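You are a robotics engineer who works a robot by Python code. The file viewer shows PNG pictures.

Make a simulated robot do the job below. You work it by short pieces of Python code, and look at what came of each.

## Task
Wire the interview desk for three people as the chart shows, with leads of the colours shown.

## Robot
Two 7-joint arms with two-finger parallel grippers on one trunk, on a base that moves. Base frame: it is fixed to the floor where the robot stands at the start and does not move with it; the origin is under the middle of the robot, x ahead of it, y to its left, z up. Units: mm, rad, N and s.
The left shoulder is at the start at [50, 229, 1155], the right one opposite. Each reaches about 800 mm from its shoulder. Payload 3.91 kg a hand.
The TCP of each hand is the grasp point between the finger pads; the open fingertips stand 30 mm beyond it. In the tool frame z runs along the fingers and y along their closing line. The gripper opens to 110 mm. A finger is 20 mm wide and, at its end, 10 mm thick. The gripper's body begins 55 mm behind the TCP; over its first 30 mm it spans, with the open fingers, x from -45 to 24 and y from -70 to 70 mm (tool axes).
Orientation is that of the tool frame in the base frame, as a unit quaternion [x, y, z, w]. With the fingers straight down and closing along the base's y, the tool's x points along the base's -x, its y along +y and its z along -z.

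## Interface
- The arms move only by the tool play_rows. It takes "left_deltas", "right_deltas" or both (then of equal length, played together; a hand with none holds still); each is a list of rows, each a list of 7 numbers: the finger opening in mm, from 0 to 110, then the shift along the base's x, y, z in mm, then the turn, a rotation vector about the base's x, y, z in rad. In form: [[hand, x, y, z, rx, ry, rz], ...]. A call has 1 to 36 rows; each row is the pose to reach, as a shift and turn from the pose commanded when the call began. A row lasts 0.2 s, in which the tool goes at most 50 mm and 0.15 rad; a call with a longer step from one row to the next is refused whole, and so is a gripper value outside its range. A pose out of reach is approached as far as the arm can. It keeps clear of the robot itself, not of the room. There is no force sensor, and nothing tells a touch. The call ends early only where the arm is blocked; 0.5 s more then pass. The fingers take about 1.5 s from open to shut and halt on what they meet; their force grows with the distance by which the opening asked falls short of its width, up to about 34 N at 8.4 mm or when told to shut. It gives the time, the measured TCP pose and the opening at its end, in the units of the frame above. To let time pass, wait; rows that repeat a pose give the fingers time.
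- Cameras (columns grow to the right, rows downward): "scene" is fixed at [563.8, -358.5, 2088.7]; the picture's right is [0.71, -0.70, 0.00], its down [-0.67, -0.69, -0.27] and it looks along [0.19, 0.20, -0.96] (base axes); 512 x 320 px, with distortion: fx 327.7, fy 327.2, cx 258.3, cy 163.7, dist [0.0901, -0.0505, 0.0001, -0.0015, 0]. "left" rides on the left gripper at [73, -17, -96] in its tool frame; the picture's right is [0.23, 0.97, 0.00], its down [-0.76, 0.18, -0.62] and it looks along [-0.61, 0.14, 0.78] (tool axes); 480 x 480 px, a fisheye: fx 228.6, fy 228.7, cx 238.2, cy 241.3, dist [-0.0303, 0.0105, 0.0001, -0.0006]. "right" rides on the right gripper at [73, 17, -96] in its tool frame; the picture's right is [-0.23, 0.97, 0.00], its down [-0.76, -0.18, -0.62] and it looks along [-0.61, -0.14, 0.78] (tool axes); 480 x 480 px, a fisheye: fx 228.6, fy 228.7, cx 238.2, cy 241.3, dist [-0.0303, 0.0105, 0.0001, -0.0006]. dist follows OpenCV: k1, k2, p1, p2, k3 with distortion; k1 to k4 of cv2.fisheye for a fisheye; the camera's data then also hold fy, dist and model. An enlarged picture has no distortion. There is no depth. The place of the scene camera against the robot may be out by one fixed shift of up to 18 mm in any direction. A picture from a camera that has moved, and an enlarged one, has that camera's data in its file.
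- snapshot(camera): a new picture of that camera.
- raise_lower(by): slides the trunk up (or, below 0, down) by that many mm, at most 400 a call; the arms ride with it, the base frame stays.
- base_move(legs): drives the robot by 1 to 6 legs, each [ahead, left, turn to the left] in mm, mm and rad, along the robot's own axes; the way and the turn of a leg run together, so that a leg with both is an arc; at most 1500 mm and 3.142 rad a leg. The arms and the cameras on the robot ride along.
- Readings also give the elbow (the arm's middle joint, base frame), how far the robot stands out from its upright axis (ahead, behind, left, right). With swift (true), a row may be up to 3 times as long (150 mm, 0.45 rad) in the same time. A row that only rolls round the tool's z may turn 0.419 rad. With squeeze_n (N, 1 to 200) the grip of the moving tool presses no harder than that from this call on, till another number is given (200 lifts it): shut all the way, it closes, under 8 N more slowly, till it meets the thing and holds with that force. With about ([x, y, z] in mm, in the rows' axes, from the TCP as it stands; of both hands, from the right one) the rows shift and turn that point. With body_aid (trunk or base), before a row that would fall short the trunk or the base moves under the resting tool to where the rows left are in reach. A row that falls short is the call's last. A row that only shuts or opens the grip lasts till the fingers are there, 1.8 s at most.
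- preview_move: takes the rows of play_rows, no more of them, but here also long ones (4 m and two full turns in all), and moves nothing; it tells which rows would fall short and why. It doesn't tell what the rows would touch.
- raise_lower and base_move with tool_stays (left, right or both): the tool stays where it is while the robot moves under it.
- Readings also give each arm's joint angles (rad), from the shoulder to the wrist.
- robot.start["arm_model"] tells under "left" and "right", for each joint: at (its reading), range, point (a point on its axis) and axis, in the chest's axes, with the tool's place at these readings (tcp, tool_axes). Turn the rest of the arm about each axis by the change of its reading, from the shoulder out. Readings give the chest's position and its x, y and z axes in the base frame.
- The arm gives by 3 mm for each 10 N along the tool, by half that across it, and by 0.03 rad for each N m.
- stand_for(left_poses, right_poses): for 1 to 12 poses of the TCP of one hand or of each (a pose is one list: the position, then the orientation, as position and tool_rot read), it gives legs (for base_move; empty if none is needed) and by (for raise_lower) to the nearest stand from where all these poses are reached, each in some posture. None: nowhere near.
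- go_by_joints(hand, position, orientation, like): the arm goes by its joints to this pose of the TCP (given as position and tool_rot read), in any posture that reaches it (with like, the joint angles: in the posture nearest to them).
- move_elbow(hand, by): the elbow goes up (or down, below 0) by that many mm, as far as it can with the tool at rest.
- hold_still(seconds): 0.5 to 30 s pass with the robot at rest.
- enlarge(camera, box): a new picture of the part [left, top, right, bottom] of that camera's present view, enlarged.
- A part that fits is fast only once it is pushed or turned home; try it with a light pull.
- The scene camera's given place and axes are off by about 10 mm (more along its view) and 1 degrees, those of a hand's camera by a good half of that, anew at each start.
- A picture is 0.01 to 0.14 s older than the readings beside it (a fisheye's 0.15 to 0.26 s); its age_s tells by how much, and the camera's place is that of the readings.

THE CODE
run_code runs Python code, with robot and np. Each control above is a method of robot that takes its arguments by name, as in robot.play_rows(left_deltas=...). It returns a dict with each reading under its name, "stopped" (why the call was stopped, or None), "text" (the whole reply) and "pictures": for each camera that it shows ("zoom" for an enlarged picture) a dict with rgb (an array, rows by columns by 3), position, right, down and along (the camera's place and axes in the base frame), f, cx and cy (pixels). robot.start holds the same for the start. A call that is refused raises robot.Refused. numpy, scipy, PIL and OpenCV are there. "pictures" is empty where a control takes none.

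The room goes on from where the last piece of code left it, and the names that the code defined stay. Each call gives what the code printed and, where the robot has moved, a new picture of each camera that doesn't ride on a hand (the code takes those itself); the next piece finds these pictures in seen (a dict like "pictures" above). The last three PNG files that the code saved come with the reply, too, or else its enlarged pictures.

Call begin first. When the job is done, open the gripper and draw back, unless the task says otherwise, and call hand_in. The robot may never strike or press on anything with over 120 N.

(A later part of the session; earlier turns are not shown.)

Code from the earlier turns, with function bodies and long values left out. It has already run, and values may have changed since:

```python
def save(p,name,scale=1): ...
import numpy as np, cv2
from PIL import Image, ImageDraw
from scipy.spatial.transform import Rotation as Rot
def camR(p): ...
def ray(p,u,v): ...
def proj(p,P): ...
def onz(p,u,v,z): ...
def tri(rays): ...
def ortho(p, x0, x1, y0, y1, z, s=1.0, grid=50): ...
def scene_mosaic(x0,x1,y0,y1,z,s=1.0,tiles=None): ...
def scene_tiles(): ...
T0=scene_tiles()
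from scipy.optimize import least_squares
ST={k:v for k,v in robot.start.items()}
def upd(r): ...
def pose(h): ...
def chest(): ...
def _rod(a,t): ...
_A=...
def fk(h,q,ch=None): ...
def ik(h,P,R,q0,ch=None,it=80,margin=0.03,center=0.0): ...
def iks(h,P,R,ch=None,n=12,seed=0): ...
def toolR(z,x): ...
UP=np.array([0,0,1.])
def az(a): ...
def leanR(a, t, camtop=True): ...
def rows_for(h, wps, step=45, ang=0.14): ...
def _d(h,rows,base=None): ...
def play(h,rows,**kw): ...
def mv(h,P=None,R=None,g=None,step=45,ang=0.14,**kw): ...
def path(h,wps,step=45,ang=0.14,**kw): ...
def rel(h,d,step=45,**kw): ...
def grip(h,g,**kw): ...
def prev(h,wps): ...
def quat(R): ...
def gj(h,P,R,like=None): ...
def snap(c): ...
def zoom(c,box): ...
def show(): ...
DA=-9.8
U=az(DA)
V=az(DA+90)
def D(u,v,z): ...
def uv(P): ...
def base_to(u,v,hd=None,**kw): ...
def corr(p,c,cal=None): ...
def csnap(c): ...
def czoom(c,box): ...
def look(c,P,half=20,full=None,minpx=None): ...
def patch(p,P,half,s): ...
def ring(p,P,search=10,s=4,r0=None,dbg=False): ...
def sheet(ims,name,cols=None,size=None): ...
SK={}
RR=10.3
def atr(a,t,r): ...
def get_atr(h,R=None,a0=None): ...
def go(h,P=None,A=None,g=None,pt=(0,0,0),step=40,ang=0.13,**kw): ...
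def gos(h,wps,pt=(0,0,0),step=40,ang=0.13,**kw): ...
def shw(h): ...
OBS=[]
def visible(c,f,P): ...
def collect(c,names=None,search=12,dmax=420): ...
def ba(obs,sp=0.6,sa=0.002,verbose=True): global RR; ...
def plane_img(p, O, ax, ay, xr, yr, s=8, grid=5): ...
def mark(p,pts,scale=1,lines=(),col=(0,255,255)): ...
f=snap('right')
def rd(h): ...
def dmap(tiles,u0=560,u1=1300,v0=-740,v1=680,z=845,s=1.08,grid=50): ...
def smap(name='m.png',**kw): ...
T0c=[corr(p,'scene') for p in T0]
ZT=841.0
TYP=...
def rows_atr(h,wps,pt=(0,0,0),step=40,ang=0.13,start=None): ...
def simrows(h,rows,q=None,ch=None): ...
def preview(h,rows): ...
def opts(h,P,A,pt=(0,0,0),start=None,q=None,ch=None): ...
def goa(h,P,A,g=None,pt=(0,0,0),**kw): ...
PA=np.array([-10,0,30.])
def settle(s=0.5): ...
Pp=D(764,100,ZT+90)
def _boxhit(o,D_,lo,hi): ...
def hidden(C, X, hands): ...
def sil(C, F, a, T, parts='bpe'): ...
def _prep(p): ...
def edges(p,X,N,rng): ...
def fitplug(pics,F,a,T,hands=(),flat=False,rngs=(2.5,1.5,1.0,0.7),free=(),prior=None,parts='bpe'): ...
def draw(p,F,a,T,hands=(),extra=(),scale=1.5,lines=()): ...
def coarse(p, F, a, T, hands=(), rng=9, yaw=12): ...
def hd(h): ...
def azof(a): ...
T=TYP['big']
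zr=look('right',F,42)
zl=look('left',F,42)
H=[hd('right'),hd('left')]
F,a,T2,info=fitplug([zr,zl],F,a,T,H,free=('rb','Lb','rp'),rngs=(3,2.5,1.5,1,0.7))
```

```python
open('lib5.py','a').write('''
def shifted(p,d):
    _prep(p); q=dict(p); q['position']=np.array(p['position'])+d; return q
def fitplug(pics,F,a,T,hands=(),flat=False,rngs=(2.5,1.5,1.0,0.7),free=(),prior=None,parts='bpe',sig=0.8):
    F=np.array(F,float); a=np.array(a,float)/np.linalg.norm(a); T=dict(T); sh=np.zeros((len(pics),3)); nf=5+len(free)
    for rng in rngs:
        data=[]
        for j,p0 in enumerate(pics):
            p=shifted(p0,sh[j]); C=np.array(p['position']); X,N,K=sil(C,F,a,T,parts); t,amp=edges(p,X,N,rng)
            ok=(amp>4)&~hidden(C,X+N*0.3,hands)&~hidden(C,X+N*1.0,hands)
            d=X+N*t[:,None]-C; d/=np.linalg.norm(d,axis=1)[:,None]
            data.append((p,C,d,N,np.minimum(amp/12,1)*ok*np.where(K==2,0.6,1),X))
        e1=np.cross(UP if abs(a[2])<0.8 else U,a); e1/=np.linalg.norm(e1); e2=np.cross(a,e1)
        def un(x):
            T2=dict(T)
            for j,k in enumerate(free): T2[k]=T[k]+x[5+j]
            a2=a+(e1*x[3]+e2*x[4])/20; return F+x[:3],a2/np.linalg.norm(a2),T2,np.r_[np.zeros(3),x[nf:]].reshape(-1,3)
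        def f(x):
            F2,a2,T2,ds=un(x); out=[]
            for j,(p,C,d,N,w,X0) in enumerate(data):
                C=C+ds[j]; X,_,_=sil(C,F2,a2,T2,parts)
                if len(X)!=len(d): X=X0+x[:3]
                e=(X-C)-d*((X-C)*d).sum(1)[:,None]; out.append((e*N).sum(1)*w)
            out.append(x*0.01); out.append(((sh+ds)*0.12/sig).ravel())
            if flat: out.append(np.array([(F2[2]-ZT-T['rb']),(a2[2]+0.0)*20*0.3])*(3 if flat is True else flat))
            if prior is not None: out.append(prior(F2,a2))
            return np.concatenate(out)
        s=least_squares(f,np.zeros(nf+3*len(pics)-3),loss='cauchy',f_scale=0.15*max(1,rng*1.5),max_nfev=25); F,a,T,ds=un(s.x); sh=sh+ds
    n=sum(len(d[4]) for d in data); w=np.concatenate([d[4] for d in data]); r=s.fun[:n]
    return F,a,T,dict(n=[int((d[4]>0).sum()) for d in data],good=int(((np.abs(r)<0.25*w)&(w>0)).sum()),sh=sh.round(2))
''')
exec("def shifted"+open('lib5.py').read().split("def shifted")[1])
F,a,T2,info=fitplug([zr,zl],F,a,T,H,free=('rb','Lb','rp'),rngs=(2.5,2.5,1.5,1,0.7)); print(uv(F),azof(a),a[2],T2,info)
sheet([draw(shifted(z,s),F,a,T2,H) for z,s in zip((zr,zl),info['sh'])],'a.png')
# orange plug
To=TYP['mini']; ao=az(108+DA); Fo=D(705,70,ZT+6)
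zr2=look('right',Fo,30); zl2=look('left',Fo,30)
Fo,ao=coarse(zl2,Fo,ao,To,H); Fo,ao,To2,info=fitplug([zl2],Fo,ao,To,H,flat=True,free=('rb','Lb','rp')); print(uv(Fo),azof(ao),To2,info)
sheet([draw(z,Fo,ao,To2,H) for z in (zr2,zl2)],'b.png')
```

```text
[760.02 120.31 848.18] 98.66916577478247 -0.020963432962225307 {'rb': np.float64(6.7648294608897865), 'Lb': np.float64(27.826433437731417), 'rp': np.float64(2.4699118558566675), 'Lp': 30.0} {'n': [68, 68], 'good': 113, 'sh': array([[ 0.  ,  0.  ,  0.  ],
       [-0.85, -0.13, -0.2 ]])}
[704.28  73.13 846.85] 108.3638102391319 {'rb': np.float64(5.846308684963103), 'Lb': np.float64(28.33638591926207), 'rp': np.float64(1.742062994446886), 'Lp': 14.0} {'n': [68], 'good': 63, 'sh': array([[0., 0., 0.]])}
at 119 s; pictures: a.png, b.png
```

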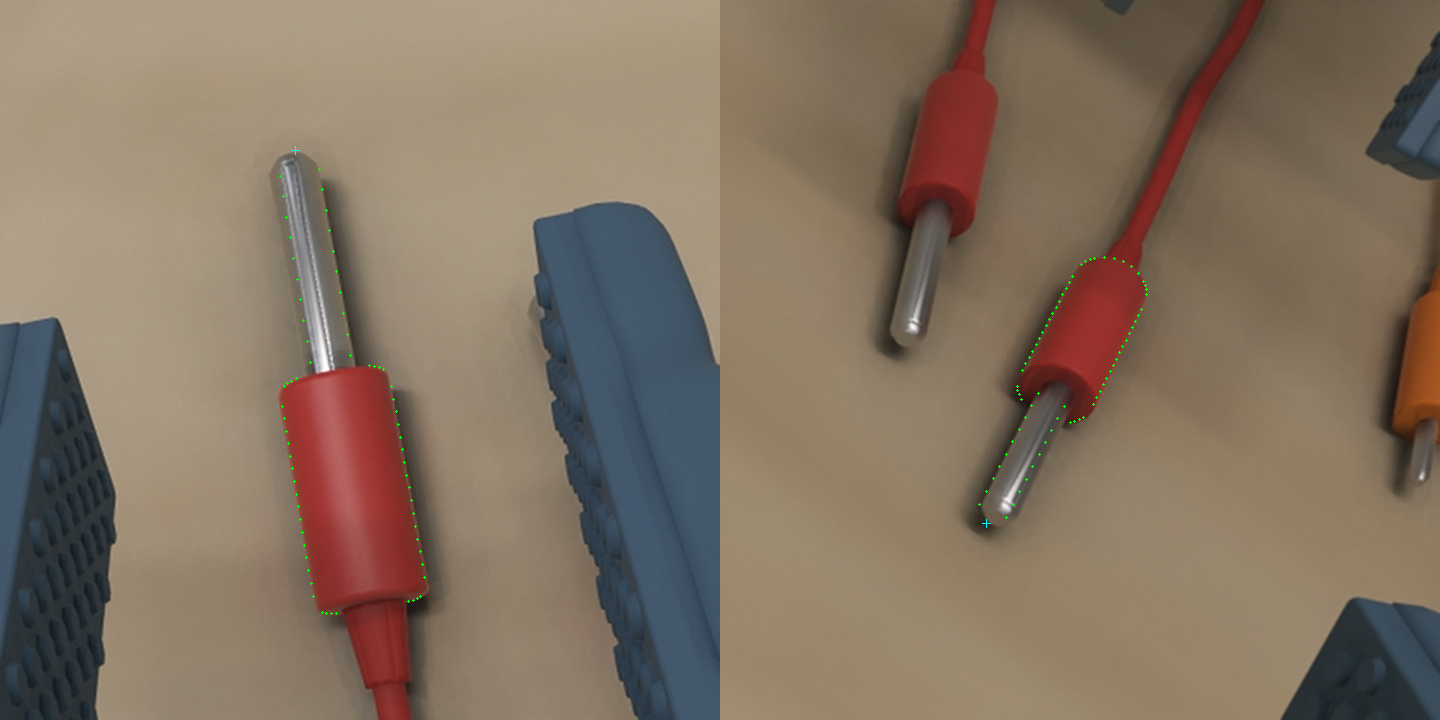

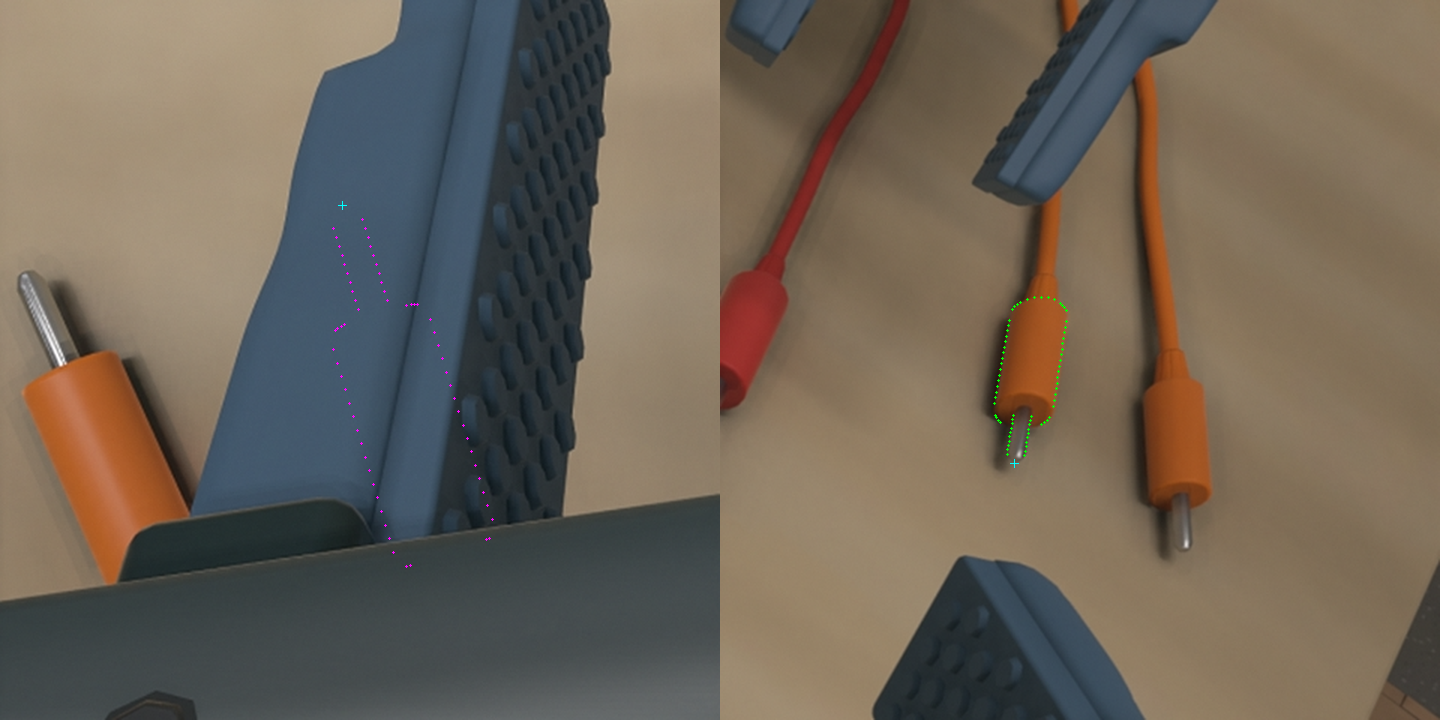

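```python
open('lib5.py','a').write('''
ZT=841.5
TYP=dict(big=dict(rb=6.7,Lb=28.,rp=3.175,Lp=30.),mini=dict(rb=5.8,Lb=28.,rp=1.75,Lp=14.),dc=dict(rb=5.5,Lb=28.,rp=2.75,Lp=9.5))
MOUNT={}
for _h in ('left','right'):
    _d_={o['vid']:o for o in OBS if o['c']==_h}.values()
    MOUNT[_h]=(np.array([73.,17. if _h=='right' else -17.,-96.]),Rot.from_matrix(np.array([o['pose'][1].T@camR(o['p']) for o in _d_])).mean().as_matrix())
def picpose(h,p):
    p=p.get('raw',p); t,M=MOUNT[h]; R=camR(p)@M.T; return np.array(p['position'])-R@t,R
def setpose(h,P,R): ST[h+'_position']=list(P); ST[h+'_tool_rot']=quat(R)
def sync(h,p): setpose(h,*picpose(h,p))
def dgo(h,P=None,A=None,g=None,pt=(0,0,0),R=None,step=40,**kw):
    # short move by dead reckoning
    if R is not None:
        P0,R0=pose(h); pt=np.array(pt,float); P=P0+R0@pt if P is None else P; rows=rows_for(h,[(P-R@pt,R,g)],step)
    else:
        if A is not None:
            A=np.array(A,float); r0=get_atr(h,a0=A[0])[2]; A[2]=r0+(A[2]-r0+180)%360-180
        rows=rows_atr(h,[(P,A,g)],pt,step)
    r=play(h,rows,**kw); e=pose(h)[0]-rows[-1][0]; r['e']=e
    if np.linalg.norm(e)<5 and not r.get('bad'): setpose(h,rows[-1][0],rows[-1][1])
    return r
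def tp(h,pt): P,R=pose(h); return P+R@np.array(pt,float)
''')
exec("ZT=841.5"+open('lib5.py').read().split("ZT=841.5")[1])
src=open('lib5.py').read().replace("np.minimum(amp/12,1)*ok*np.where(K==2,0.6,1),X))","np.minimum(amp/12,1)*ok*np.array([1,0.35,0.6])[K],X))"); open('lib5.py','w').write(src)
exec("def shifted"+src.split("def shifted")[1].split("ZT=841.5")[0])
T=TYP['big']; sync('right',zr)
tgt=F-a*19; tgt[2]=ZT
r=dgo('right',tgt+UP*14,(azof(a),45,0),g=30,pt=PA); print(r['e']); settle()
zr=look('right',F-a*5,35); zl=look('left',F-a*12,35); sync('right',zr); H=[hd('right'),hd('left')]
F,a,_,info=fitplug([zr,zl],F,a,T,H); print(uv(F),azof(a),a[2],info); print(uv(tp('right',PA)))
sheet([draw(shifted(z,s),F,a,T,H,extra=[tp('right',(-10,y,30)) for y in (-15,15)]) for z,s in zip((zr,zl),info['sh'])],'a.png')
```

```text
[-0.35  1.94  2.42]
[761.01 118.17 849.44] 99.54790044647753 0.013390071526940769 {'n': [61, 69], 'good': 121, 'sh': array([[ 0.  ,  0.  ,  0.  ],
       [-0.29, -4.99, -2.16]])}
[762.69 101.81 856.47]
at 120 s; pictures: scene, a.png
```

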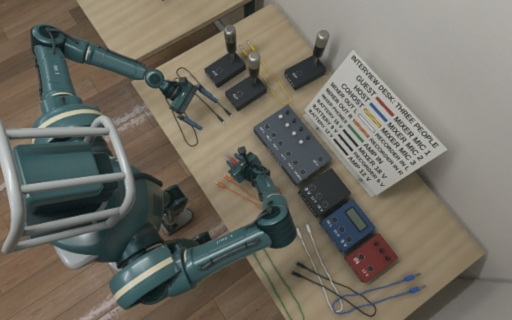

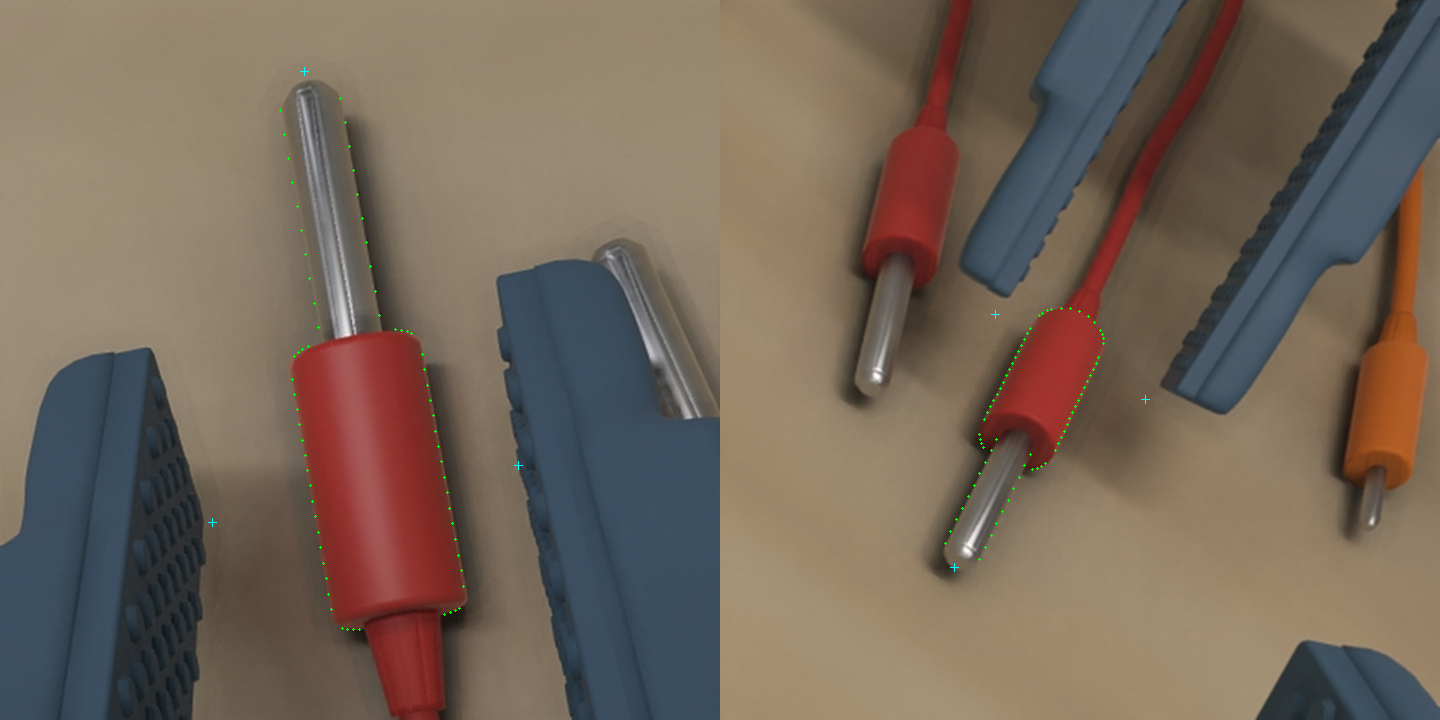

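```python
def intool(h,p,F,a):
    P,R=picpose(h,p); return R.T@(F-P),R.T@a
def own(h,Ft,at,T,half=28,**kw):
    f=csnap(h); P,R=picpose(h,f); z=look(h,P+R@Ft,half,f); P,R=picpose(h,z)
    F,a,_,info=fitplug([z],P+R@Ft,R@at,T,[(P,R,ST[h+'_grip_width'])],**kw); return R.T@(F-P),R.T@a,z,info
Ft,at=intool('right',zr,F,a); R0=pose('right')[1]; ims=[]; tot=0
tgt=F-a*19; c=tp('right',PA); sh=np.r_[(tgt-c)[:2],0]
for dz in (9,2,1.5,1.5,1.5,1.5):
    d=sh-UP*dz; sh=0*sh; tot+=dz
    r=dgo('right',pose('right')[0]+d,step=6); settle0=robot.hold_still(seconds=0.5)
    Ft,at,z,info=own('right',Ft-R0.T@d,at,T); 
    print(tot,r['e'].round(1),Ft.round(2),at.round(3),'axis above corner',((R0@(Ft-PA))[2]).round(2),info['good'])
    ims.append(look('left',F-a*15,22))
sheet(ims,'a.png',3)
```

```text
9 [-0.9 -1.1  1.8] [ 5.21  0.72 43.92] [ 0.68 -0.    0.73] axis above corner 0.88 63
11 [-0.3 -0.9  1.1] [ 7.75  0.16 42.19] [ 0.69 -0.01  0.73] axis above corner 3.91 64
12.5 [-0.8  0.2 -0.2] [ 9.34  0.22 40.31] [ 0.69 -0.01  0.72] axis above corner 6.36 56
14.0 [ 0.2 -0.   0.2] [10.42  0.17 39.42] [ 0.69 -0.01  0.72] axis above corner 7.75 56
15.5 [ 1.4 -0.9  0.4] [11.25  0.21 38.21] [ 0.69 -0.01  0.72] axis above corner 9.19 55
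17.0 [-0.2 -1.7  1.9] [12.42  0.07 37.65] [ 0.7  -0.01  0.72] axis above corner 10.42 59
at 126 s; pictures: scene, a.png
```

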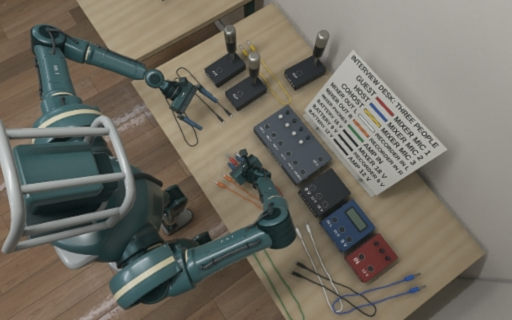

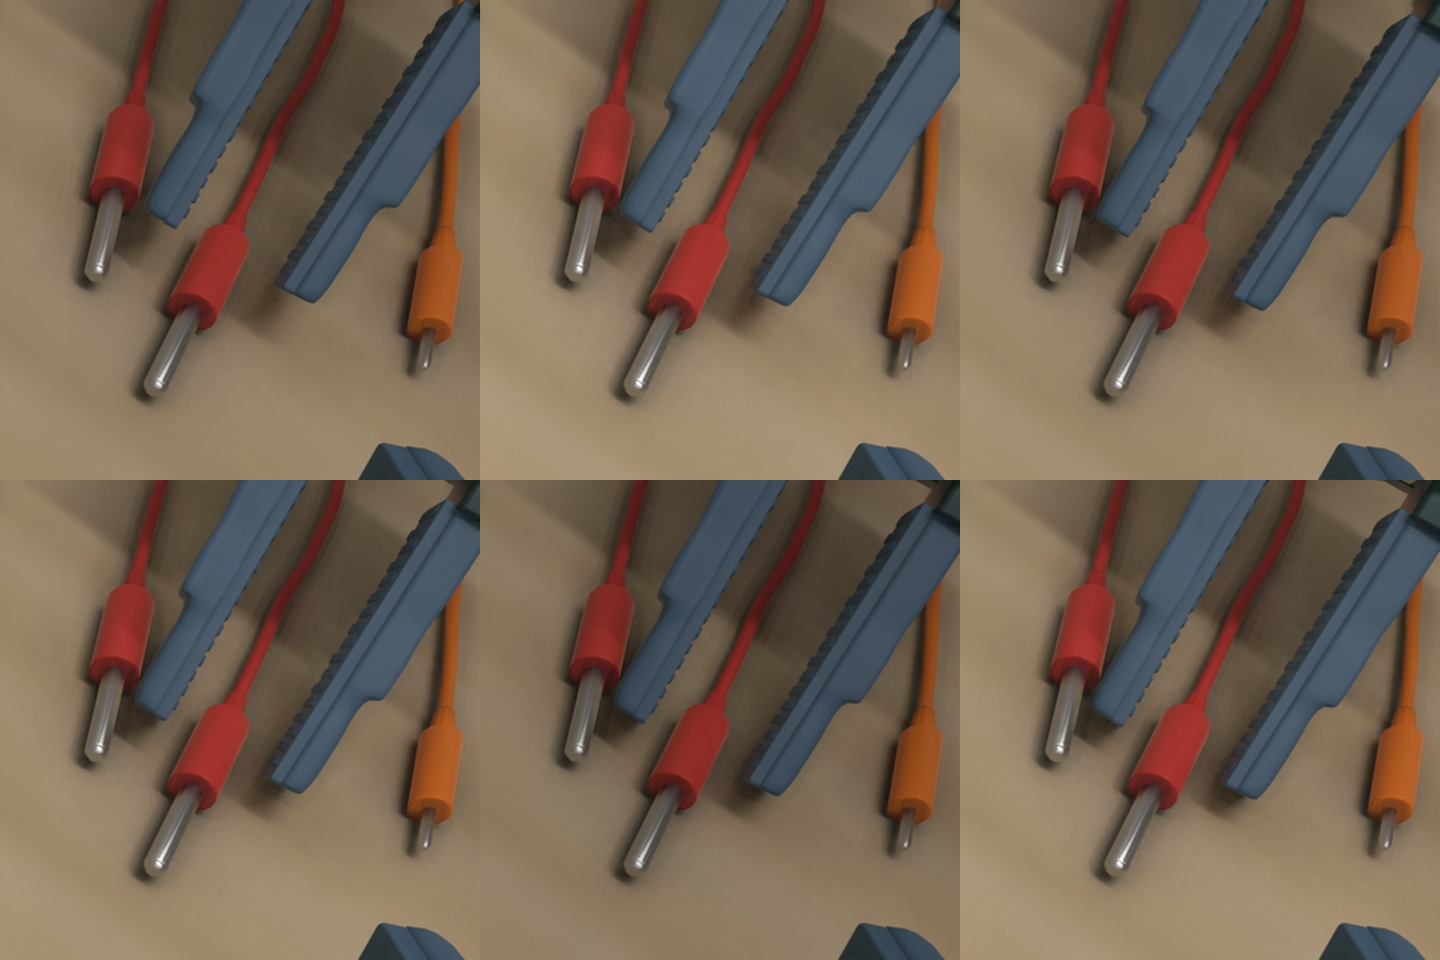

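```python
ims=[]
for dz in (1.5,1.5,1.5):
    d=-UP*dz; tot+=dz
    r=dgo('right',pose('right')[0]+d,step=6); settle0=robot.hold_still(seconds=0.5)
    Ft0=Ft
    Ft,at,z,info=own('right',Ft-R0.T@d*0.5,at,T); 
    print(tot,r['e'].round(1),Ft.round(2),at.round(3),'axis above corner',((R0@(Ft-PA))[2]).round(2),info['good'],uv(tp('right',PA)),uv(np.array(settle0['right_position'])+R0@PA))
    ims.append(look('left',F-a*15,22))
sheet(ims,'a.png',3)
```

```text
18.5 [-0.2 -1.7  3.4] [12.58  0.12 37.15] [ 0.7  -0.01  0.72] axis above corner 10.88 54 [764.17  99.43 837.97] [764.3   97.62 841.3 ]
20.0 [-0.2 -1.8  4.8] [12.54  0.12 37.32] [ 0.7  -0.01  0.72] axis above corner 10.74 54 [764.17  97.8  841.4 ] [764.3   97.62 841.3 ]
21.5 [ 0.  -0.1  1.5] [12.63  0.15 37.03] [ 0.7  -0.01  0.72] axis above corner 11.01 55 [764.17  97.8  839.9 ] [764.32  97.52 841.3 ]
at 129 s; pictures: scene, a.png
```

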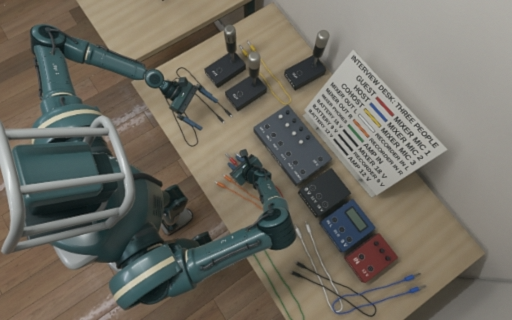

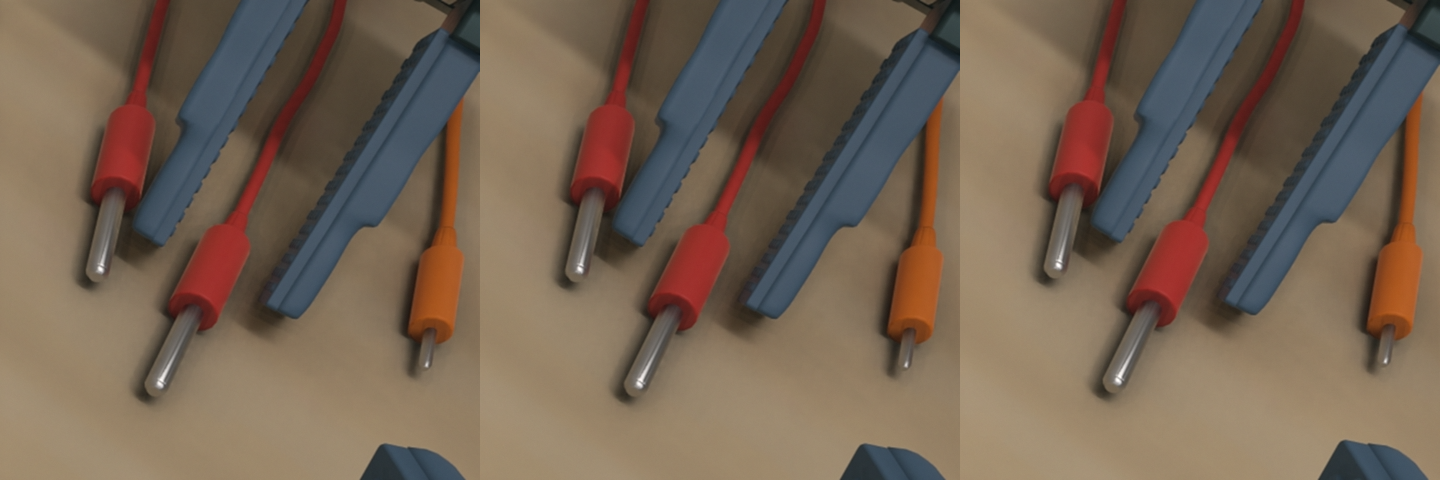

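```python
ZT=840.5; TYP['big']['rb']=6.8; T=TYP['big']
upd(robot.play_rows(right_deltas=[[30,0,0,4.5,0,0,0]]))
print(grip('right',0)); settle(); print(ST['right_grip_width'])
Ft,at,z0,info=own('right',Ft,at,T); print(Ft,at,info)
r=rel('right',[0,0,50],step=15); settle(); print(ST['right_grip_width'])
Ft,at,z,info=own('right',Ft,at,T); print(Ft,at,info)
P,R=picpose('right',z); zl=look('left',P+R@Ft,35)
sheet([draw(z,P+R@Ft,R@at,T),draw(zl,P+R@Ft,R@at,T)],'a.png')
```

```text
12.7
12.7
[11.38 -0.13 39.82] [0.7  0.01 0.72] {'n': [37], 'good': 23, 'sh': array([[0., 0., 0.]])}
12.7
[11.19 -0.16 40.21] [0.7  0.01 0.72] {'n': [38], 'good': 28, 'sh': array([[0., 0., 0.]])}
at 132 s; pictures: scene, a.png
```

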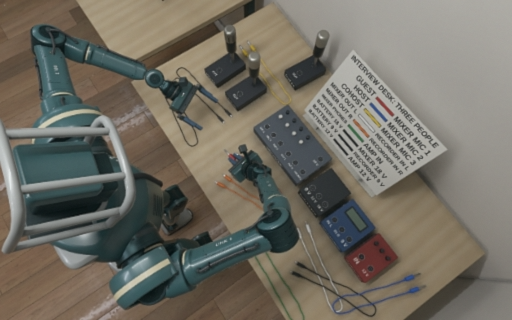

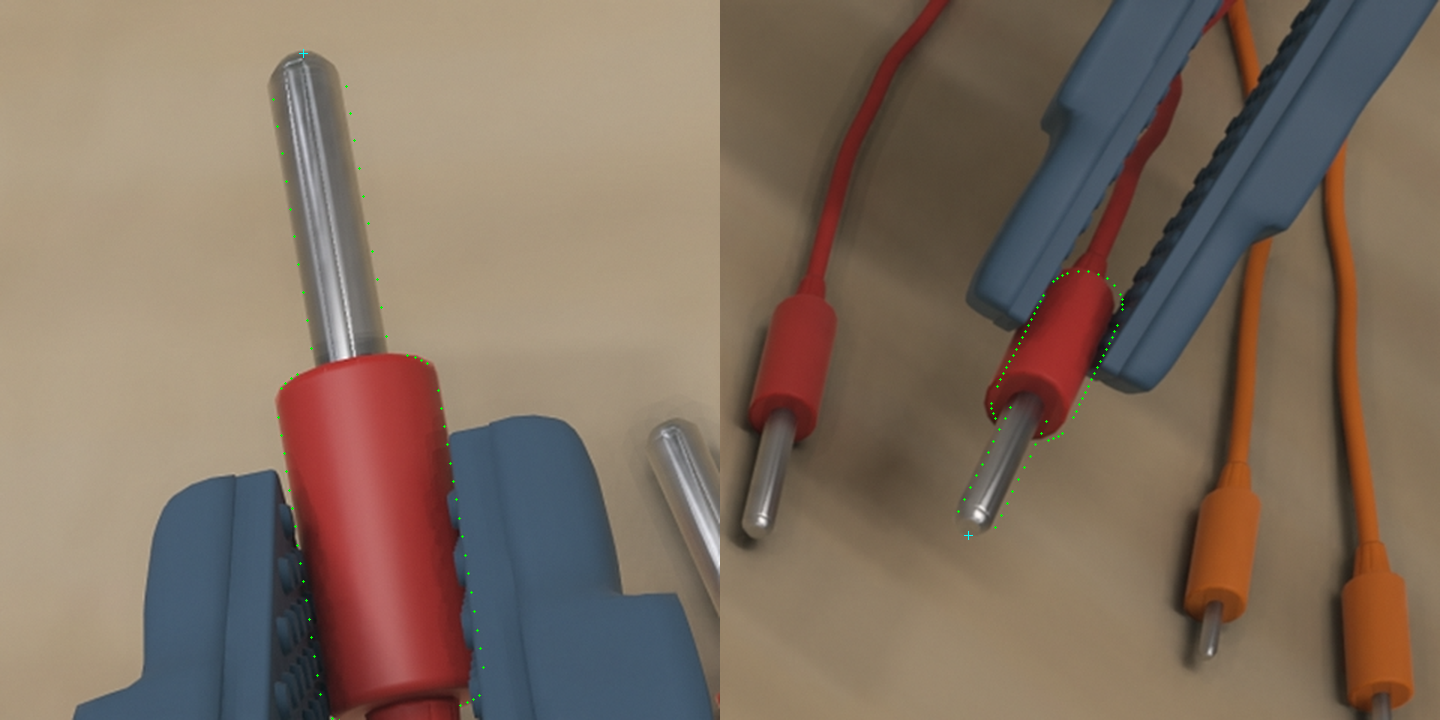

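```python
HELD={'right':dict(F=Ft,a=at,T=T)}
goa('left',D(720,280,1020),(-55,70,0))
goa('right',D(770,-60,1060),(60,60,0),pt=PA,step=30) if False else None
goa('right',D(770,-60,1060),(60,60,0),pt=PA)
goa('right',D(770,-110,1220),(30,90,0),pt=PA); settle(); shw('right')
f=csnap('left'); sheet([f,look('left',D(790,-100,900),170,f)],'a.png',size=720)
```

```text
Traceback (most recent call last):
  File "code33", line 6, in <module>
    goa('right',D(770,-110,1220),(30,90,0),pt=PA); settle(); shw('right')
    ~~~^^^^^^^^^^^^^^^^^^^^^^^^^^^^^^^^^^^^^^^^^^
RuntimeError: no way: (40.2, 0.08, array([ 1.77,  1.58, -1.89,  2.44, -2.46,  0.14,  0.82]), array([ 422., -459., 1235.]), 0.49)
at 137 s; pictures: scene
```

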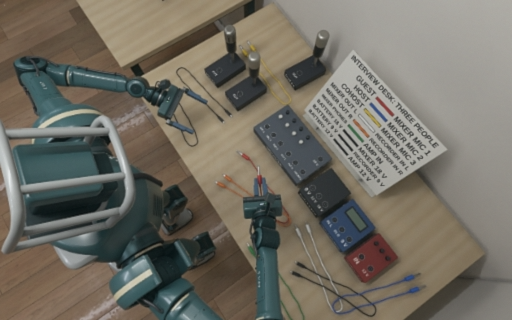

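```python
shw('right')
for P,A in [((860,-60,1220),(45,70,0)),((860,-60,1220),(30,80,0)),((880,-60,1400),(30,90,0)),((850,-20,1540),(30,110,0))]:
    o=opts('right',D(*P),A,PA)[0]; print(P,A,o[0],o[1],preview('right',o[2])[:200])
f=csnap('left'); sheet([f,look('left',D(790,-100,900),170,f)],'a.png',size=720)
```

```text
right uvz [ 760.2  -77.  1083.2] atr [59.8 60.2 -0.2] g 12.7 q [2.25, 1.201, -2.58, 2.302, -1.166, 0.112, -0.504] elb [ 510. -435. 1300.]
(860, -60, 1220) (45, 70, 0) 0 (0.0, 0.22, array([ 1.84,  1.22, -1.63,  2.17, -1.72,  0.48,  0.36]), array([ 527., -435., 1270.]), 0.34) every row is in reach
(860, -60, 1220) (30, 80, 0) 0 (0.0, 0.14, array([ 1.41,  1.19, -1.27,  2.37, -2.62,  0.71,  1.12]), array([ 537., -431., 1223.]), 0.67) every row is in reach
(880, -60, 1400) (30, 90, 0) 0 (0.0, 0.18, array([ 1.83,  1.07, -1.23,  2.13, -2.23,  0.74,  0.96]), array([ 564., -414., 1286.]), 0.37) every row is in reach
(850, -20, 1540) (30, 110, 0) 0 (0.0, 0.13, array([ 1.79,  0.81, -0.94,  2.05, -2.53,  0.86,  1.08]), array([ 624., -365., 1298.]), 0.33) every row is in reach
at 137 s; pictures: scene, a.png
```

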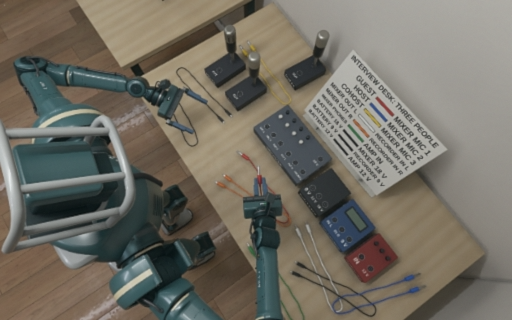

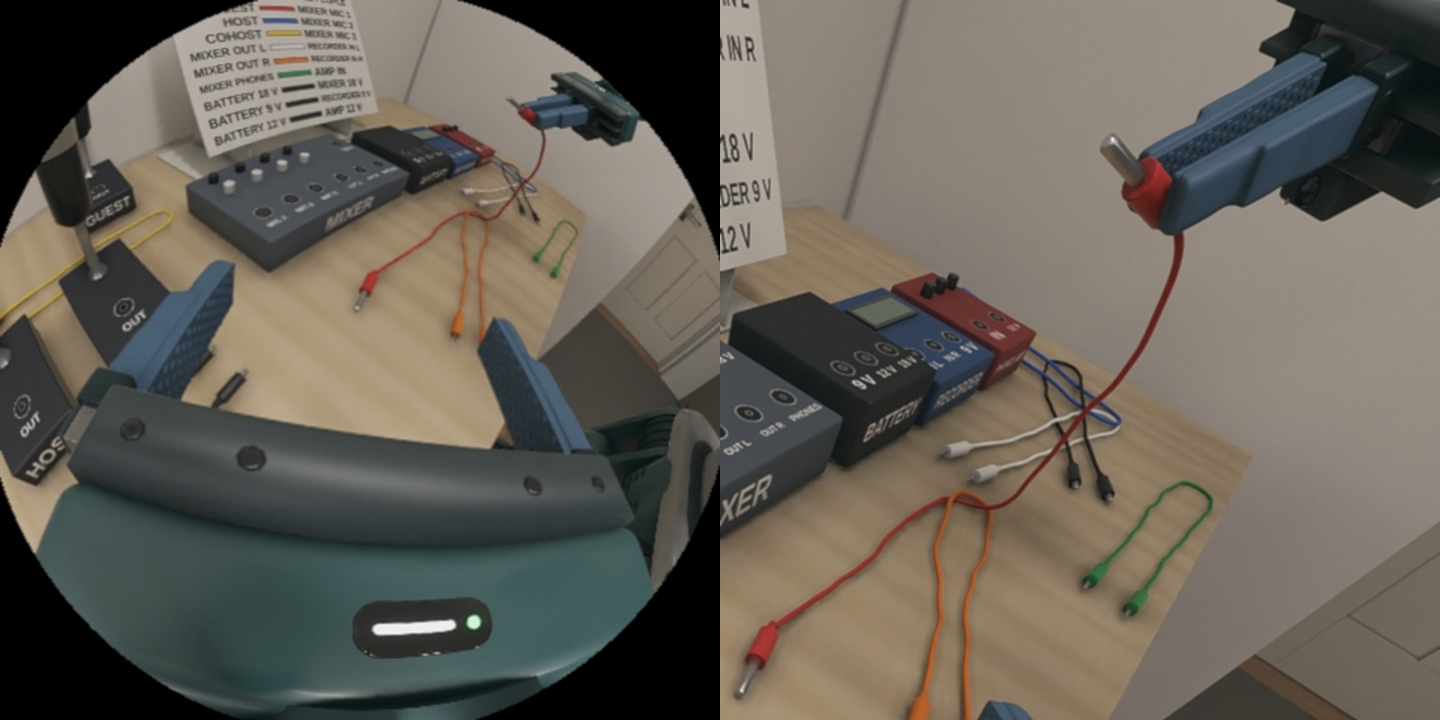

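```python
ims=[]
for P,A in [((760,-130,1200),(65,70,0)),((760,-150,1330),(65,80,0))]:
    goa('right',D(*P),A,pt=PA); settle(); shw('right')
    ims.append(look('left',D(790,-100,930),190))
sheet(ims,'a.png',size=720)
```

```text
right uvz [ 749.7 -151.9 1218.5] atr [64.8 69.8  0.2] g 12.7 q [2.22, 1.604, -2.035, 2.185, -0.674, 0.745, -0.859] elb [ 414. -459. 1236.]
right uvz [ 746.7 -177.3 1345.2] atr [65.4 80.2 -0. ] g 12.7 q [2.304, 1.571, -1.815, 2.028, -0.459, 0.869, -0.792] elb [ 420. -459. 1248.]
at 141 s; pictures: scene, a.png
```

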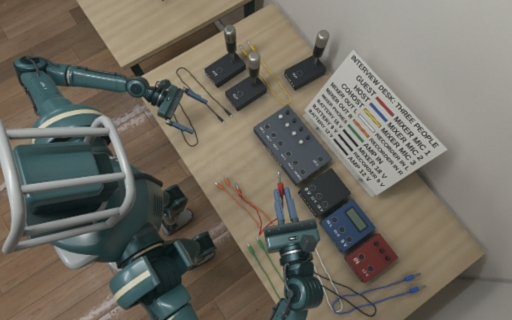

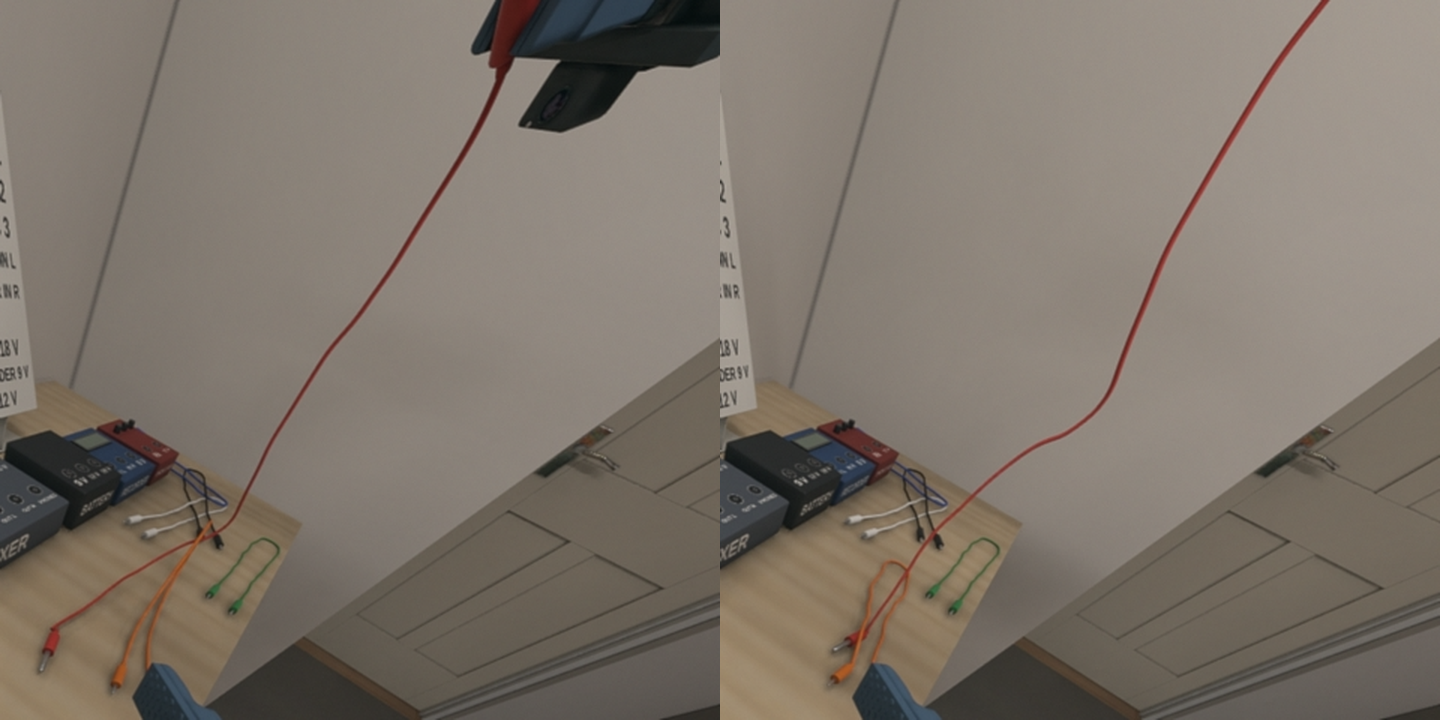

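```python
ims=[]
for P,A in [((780,-130,1430),(65,90,0)),((790,-110,1530),(60,100,0))]:
    rows=rows_atr('right',[(D(*P),A,None)],PA,step=20); play('right',rows); settle(1.0); shw('right')
    ims.append(look('left',D(760,-60,890),110))
sheet(ims,'a.png',size=720)
```

```text
right uvz [ 767.6 -156.4 1441.4] atr [65.  90.2  0.1] g 12.7 q [2.306, 1.391, -1.693, 1.892, -0.323, 0.745, -0.75] elb [ 461. -452. 1286.]
right uvz [ 773.5 -137.9 1533.9] atr [59.9 99.6  0.2] g 12.7 q [2.417, 1.26, -1.669, 1.82, -0.363, 0.546, -0.585] elb [ 481. -439. 1326.]
at 147 s; pictures: scene, a.png
```

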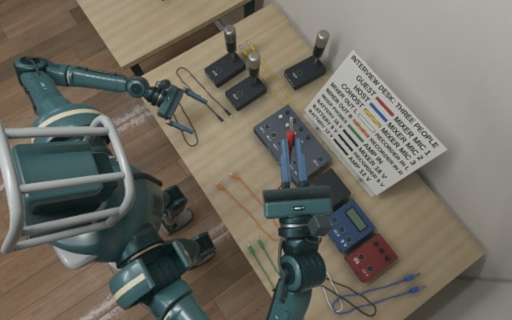

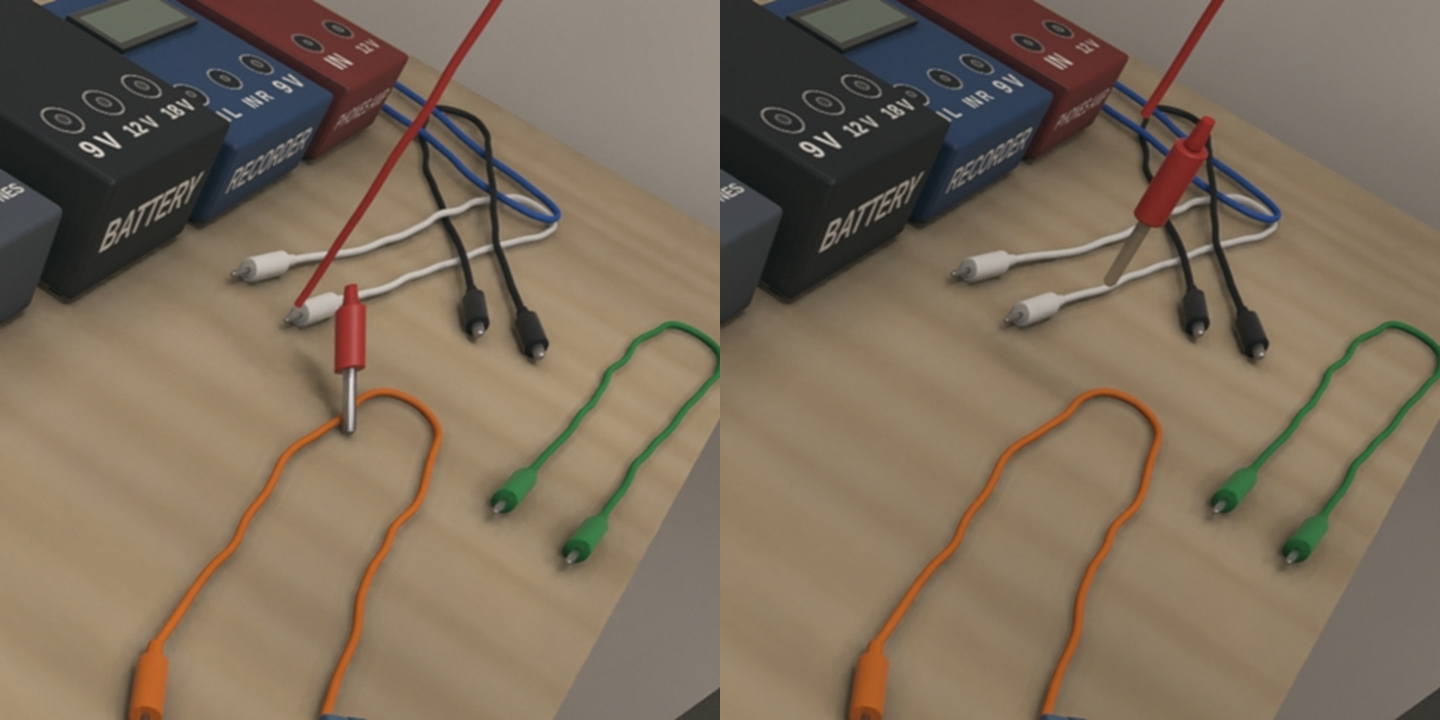

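```python
ims=[]
for i in range(3):
    settle(3.0); ims.append(look('left',D(775,-110,940),80))
sheet(ims,'a.png')
```

```text
at 159 s; pictures: scene, a.png
```

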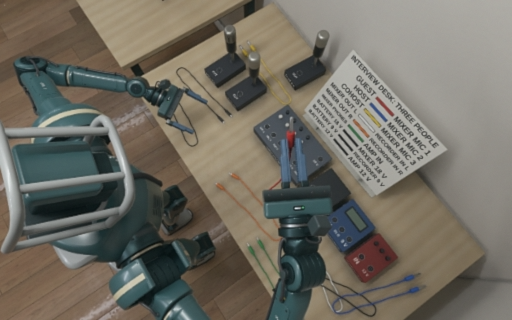

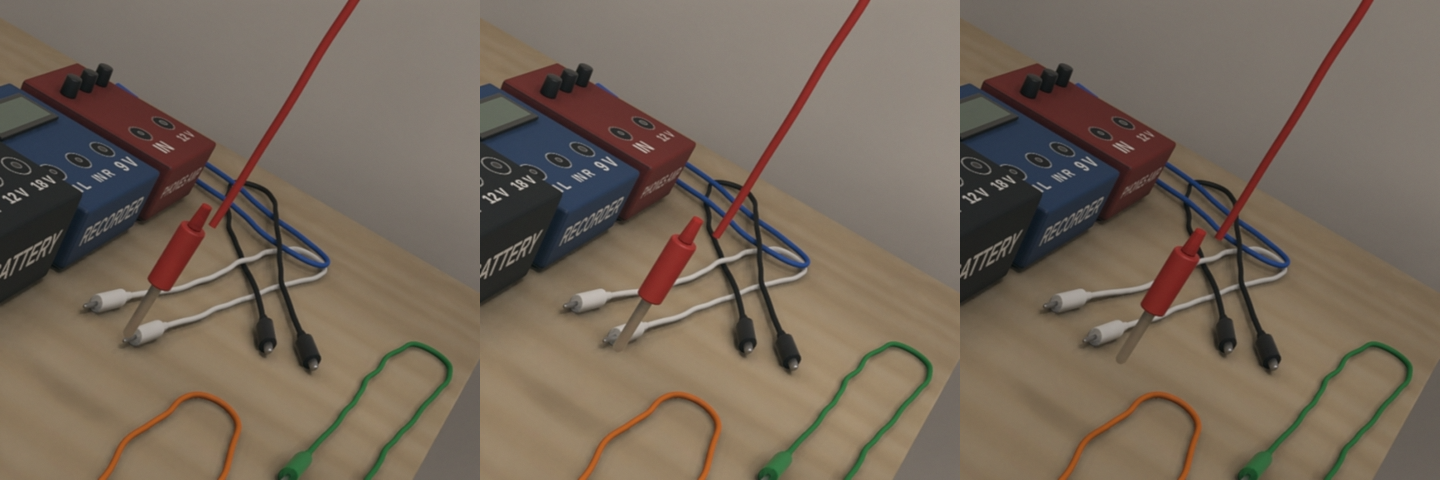

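```python
goa('left',D(720,420,1060),(-55,70,0))
def slow(h,wps,pt=PA,step=20,**kw):
    rows=rows_atr(h,[(D(*P),A,None) for P,A in wps],pt,step=step); s=simrows(h,rows)
    if s[0]>3: raise RuntimeError('no way '+str(s))
    r=play(h,rows,**kw)
    if r.get('bad'): shw(h); raise RuntimeError('fell short')
slow('right',[((790,170,1480),(65,95,0))]); settle(3)
slow('right',[((790,170,1425),(65,90,0))],step=10); settle(1)
slow('right',[((790,90,1380),(65,85,0)),((795,-40,1240),(65,70,0)),((820,-40,1130),(65,55,0))]); settle(); shw('right')
for A in [(20,45,180),(45,45,180)]:
    for r,s,rows in opts('right',SK['MIC1']+UP*90,A,PA): print(A,r,s,preview('right',rows)[:100] if s[0]<3 else '')
f=csnap('left'); sheet([f,look('left',D(800,80,880),170,f)],'a.png',size=640)
```

```text
right uvz [ 812.7  -56.9 1153. ] atr [64.6 54.9 -0.3] g 12.7 q [2.185, 1.065, -2.22, 2.086, -0.911, 0.445, -0.559] elb [ 546. -414. 1324.]
(20, 45, 180) -180 (0.0, 0.39, array([ 1.53,  0.2 , -1.88,  1.56, -2.43,  0.96, -1.73]), array([ 715., -195., 1221.]), 0.23) every row is in reach
(20, 45, 180) 180 (52.4, 0.03, array([ 0.61,  0.01, -0.57,  1.66, -2.83,  1.36,  2.97]), array([ 599., -145.,  995.]), 0.26) 
(45, 45, 180) -180 (0.0, 0.43, array([ 1.53,  0.33, -1.87,  1.53, -2.14,  0.58, -2.38]), array([ 706., -236., 1221.]), 0.19) every row is in reach
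(45, 45, 180) 180 (0.0, 0.06, array([ 0.6 , -0.08, -0.49,  1.53, -2.73,  1.32,  2.94]), array([ 598., -119.,  996.]), 0.24) every row is in reach
at 179 s; pictures: scene, a.png
```

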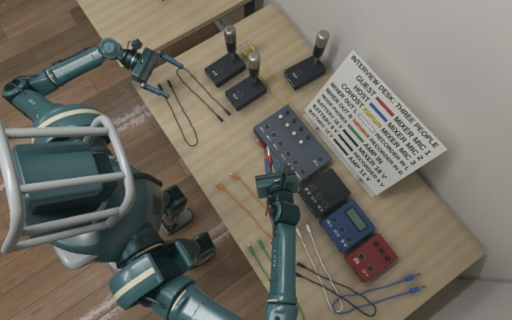

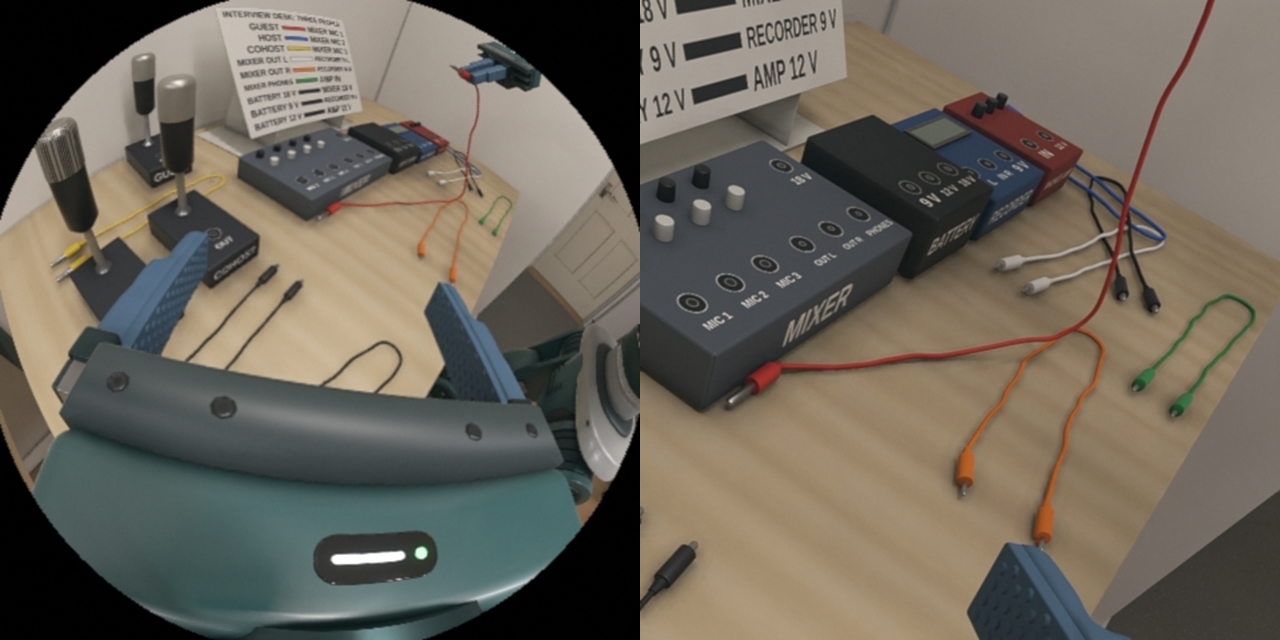

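```python
slow('right',[((800,40,1330),(65,80,0)),((790,110,1410),(65,90,0))],step=15); settle(0.5)
slow('right',[((760,230,1415),(65,90,0))],step=8); settle(1.5)
ims=[look('left',D(790,170,880),130)]
slow('right',[((760,150,1390),(65,85,0)),((770,10,1250),(65,70,0)),((800,-10,1130),(65,55,0))],step=12); settle(); shw('right')
ims.append(look('left',D(800,120,880),170)); sheet(ims,'a.png',size=640)
```

```text
right uvz [ 791.7  -26.9 1154.6] atr [65.1 55.1 -0.1] g 12.7 q [2.3, 0.962, -2.347, 2.169, -0.922, 0.305, -0.457] elb [ 554. -395. 1358.]
at 197 s; pictures: scene, a.png
```

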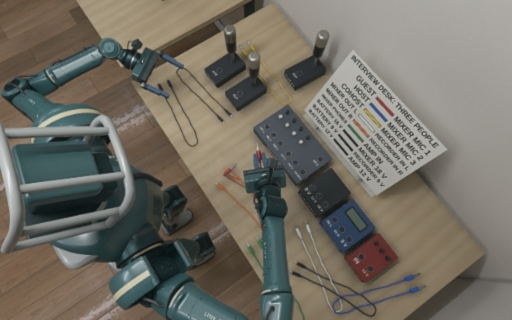

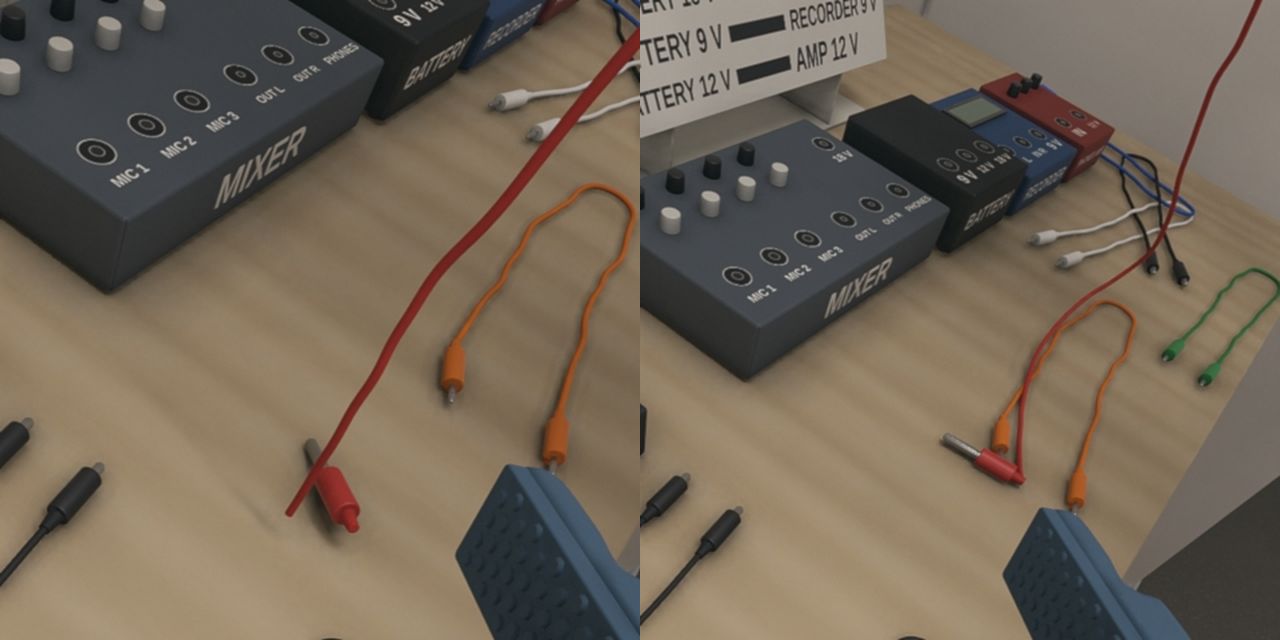

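```python
open('lib5.py','a').write('''
def viewpose(h,P,a,e=38,d=270,off=18,top=True):
    # camera looks at P along desk azimuth a, e deg down
    C=np.array(P)-d*(az(a+DA)*np.cos(np.radians(e))-UP*np.sin(np.radians(e)))
    A=(a,128-e-off,0) if top else (a,52-e+off,180)
    return C-atr(*A)@MOUNT[h][0],A
def view(h,P,a,e=38,d=270,off=18,top=True,g=None):
    Pt,A=viewpose(h,P,a,e,d,off,top); return goa(h,Pt,A,g=g)
def tipt(h): H=HELD[h]; return H['F']+H['a']*H['T']['Lp']
def upright(h,R):
    a=R@HELD[h]['a']; ax=np.cross(a,-UP); s=np.linalg.norm(ax)
    return R if s<1e-6 else Rot.from_rotvec(ax/s*np.arctan2(s,-a[2])).as_matrix()@R
def ringfix(p,names,search=6):
    # shift the camera so that the rings are where SK says
    ds=[];rs=[]
    for n in names:
        q=proj(p,SK[n]); H,W=p['rgb'].shape[:2]
        if not(10<q[0]<W-10 and 10<q[1]<H-10): continue
        r=ring(p,SK[n],search)
        if r and r['n']>=36 and r['sd']<0.2 and abs(r['r']/RR-1)<0.04:
            C=np.array(p['position']); ds.append(SK[n]-(C+(r['P']-C)*RR/r['r'])); rs.append((n,r['n'],round(r['sd'],2)))
    if not ds: return p,None,rs
    d=np.mean(ds,0); return shifted(p,d),d,rs
''')
exec("def viewpose"+open('lib5.py').read().split("def viewpose")[1])
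goa('right',SK['MIC1']+UP*70,(20,45,180),pt=tipt('right')); shw('right')
view('left',SK['MIC1']+UP*15,-68); shw('left'); settle()
Ft,at,z,info=own('right',HELD['right']['F'],HELD['right']['a'],T); print(Ft,at,info)
f=csnap('left'); sheet([f,snap('right'),z],'a.png')
```

```text
right uvz [ 924.7  129.6 1025.2] atr [ 20.1  45.2 180.2] g 12.7 q [1.881, 0.047, -2.227, 1.557, -2.211, 0.717, -1.492] elb [ 710. -153. 1320.]
left uvz [876.7 262.8 967.1] atr [-68.   71.8   0. ] g 110.0 q [0.408, 0.771, -0.508, 1.538, 1.998, -0.895, 1.855] elb [ 521.  517. 1037.]
[12.3   0.36 37.56] [0.7  0.01 0.72] {'n': [31], 'good': 29, 'sh': array([[0., 0., 0.]])}
at 205 s; pictures: scene, a.png
```

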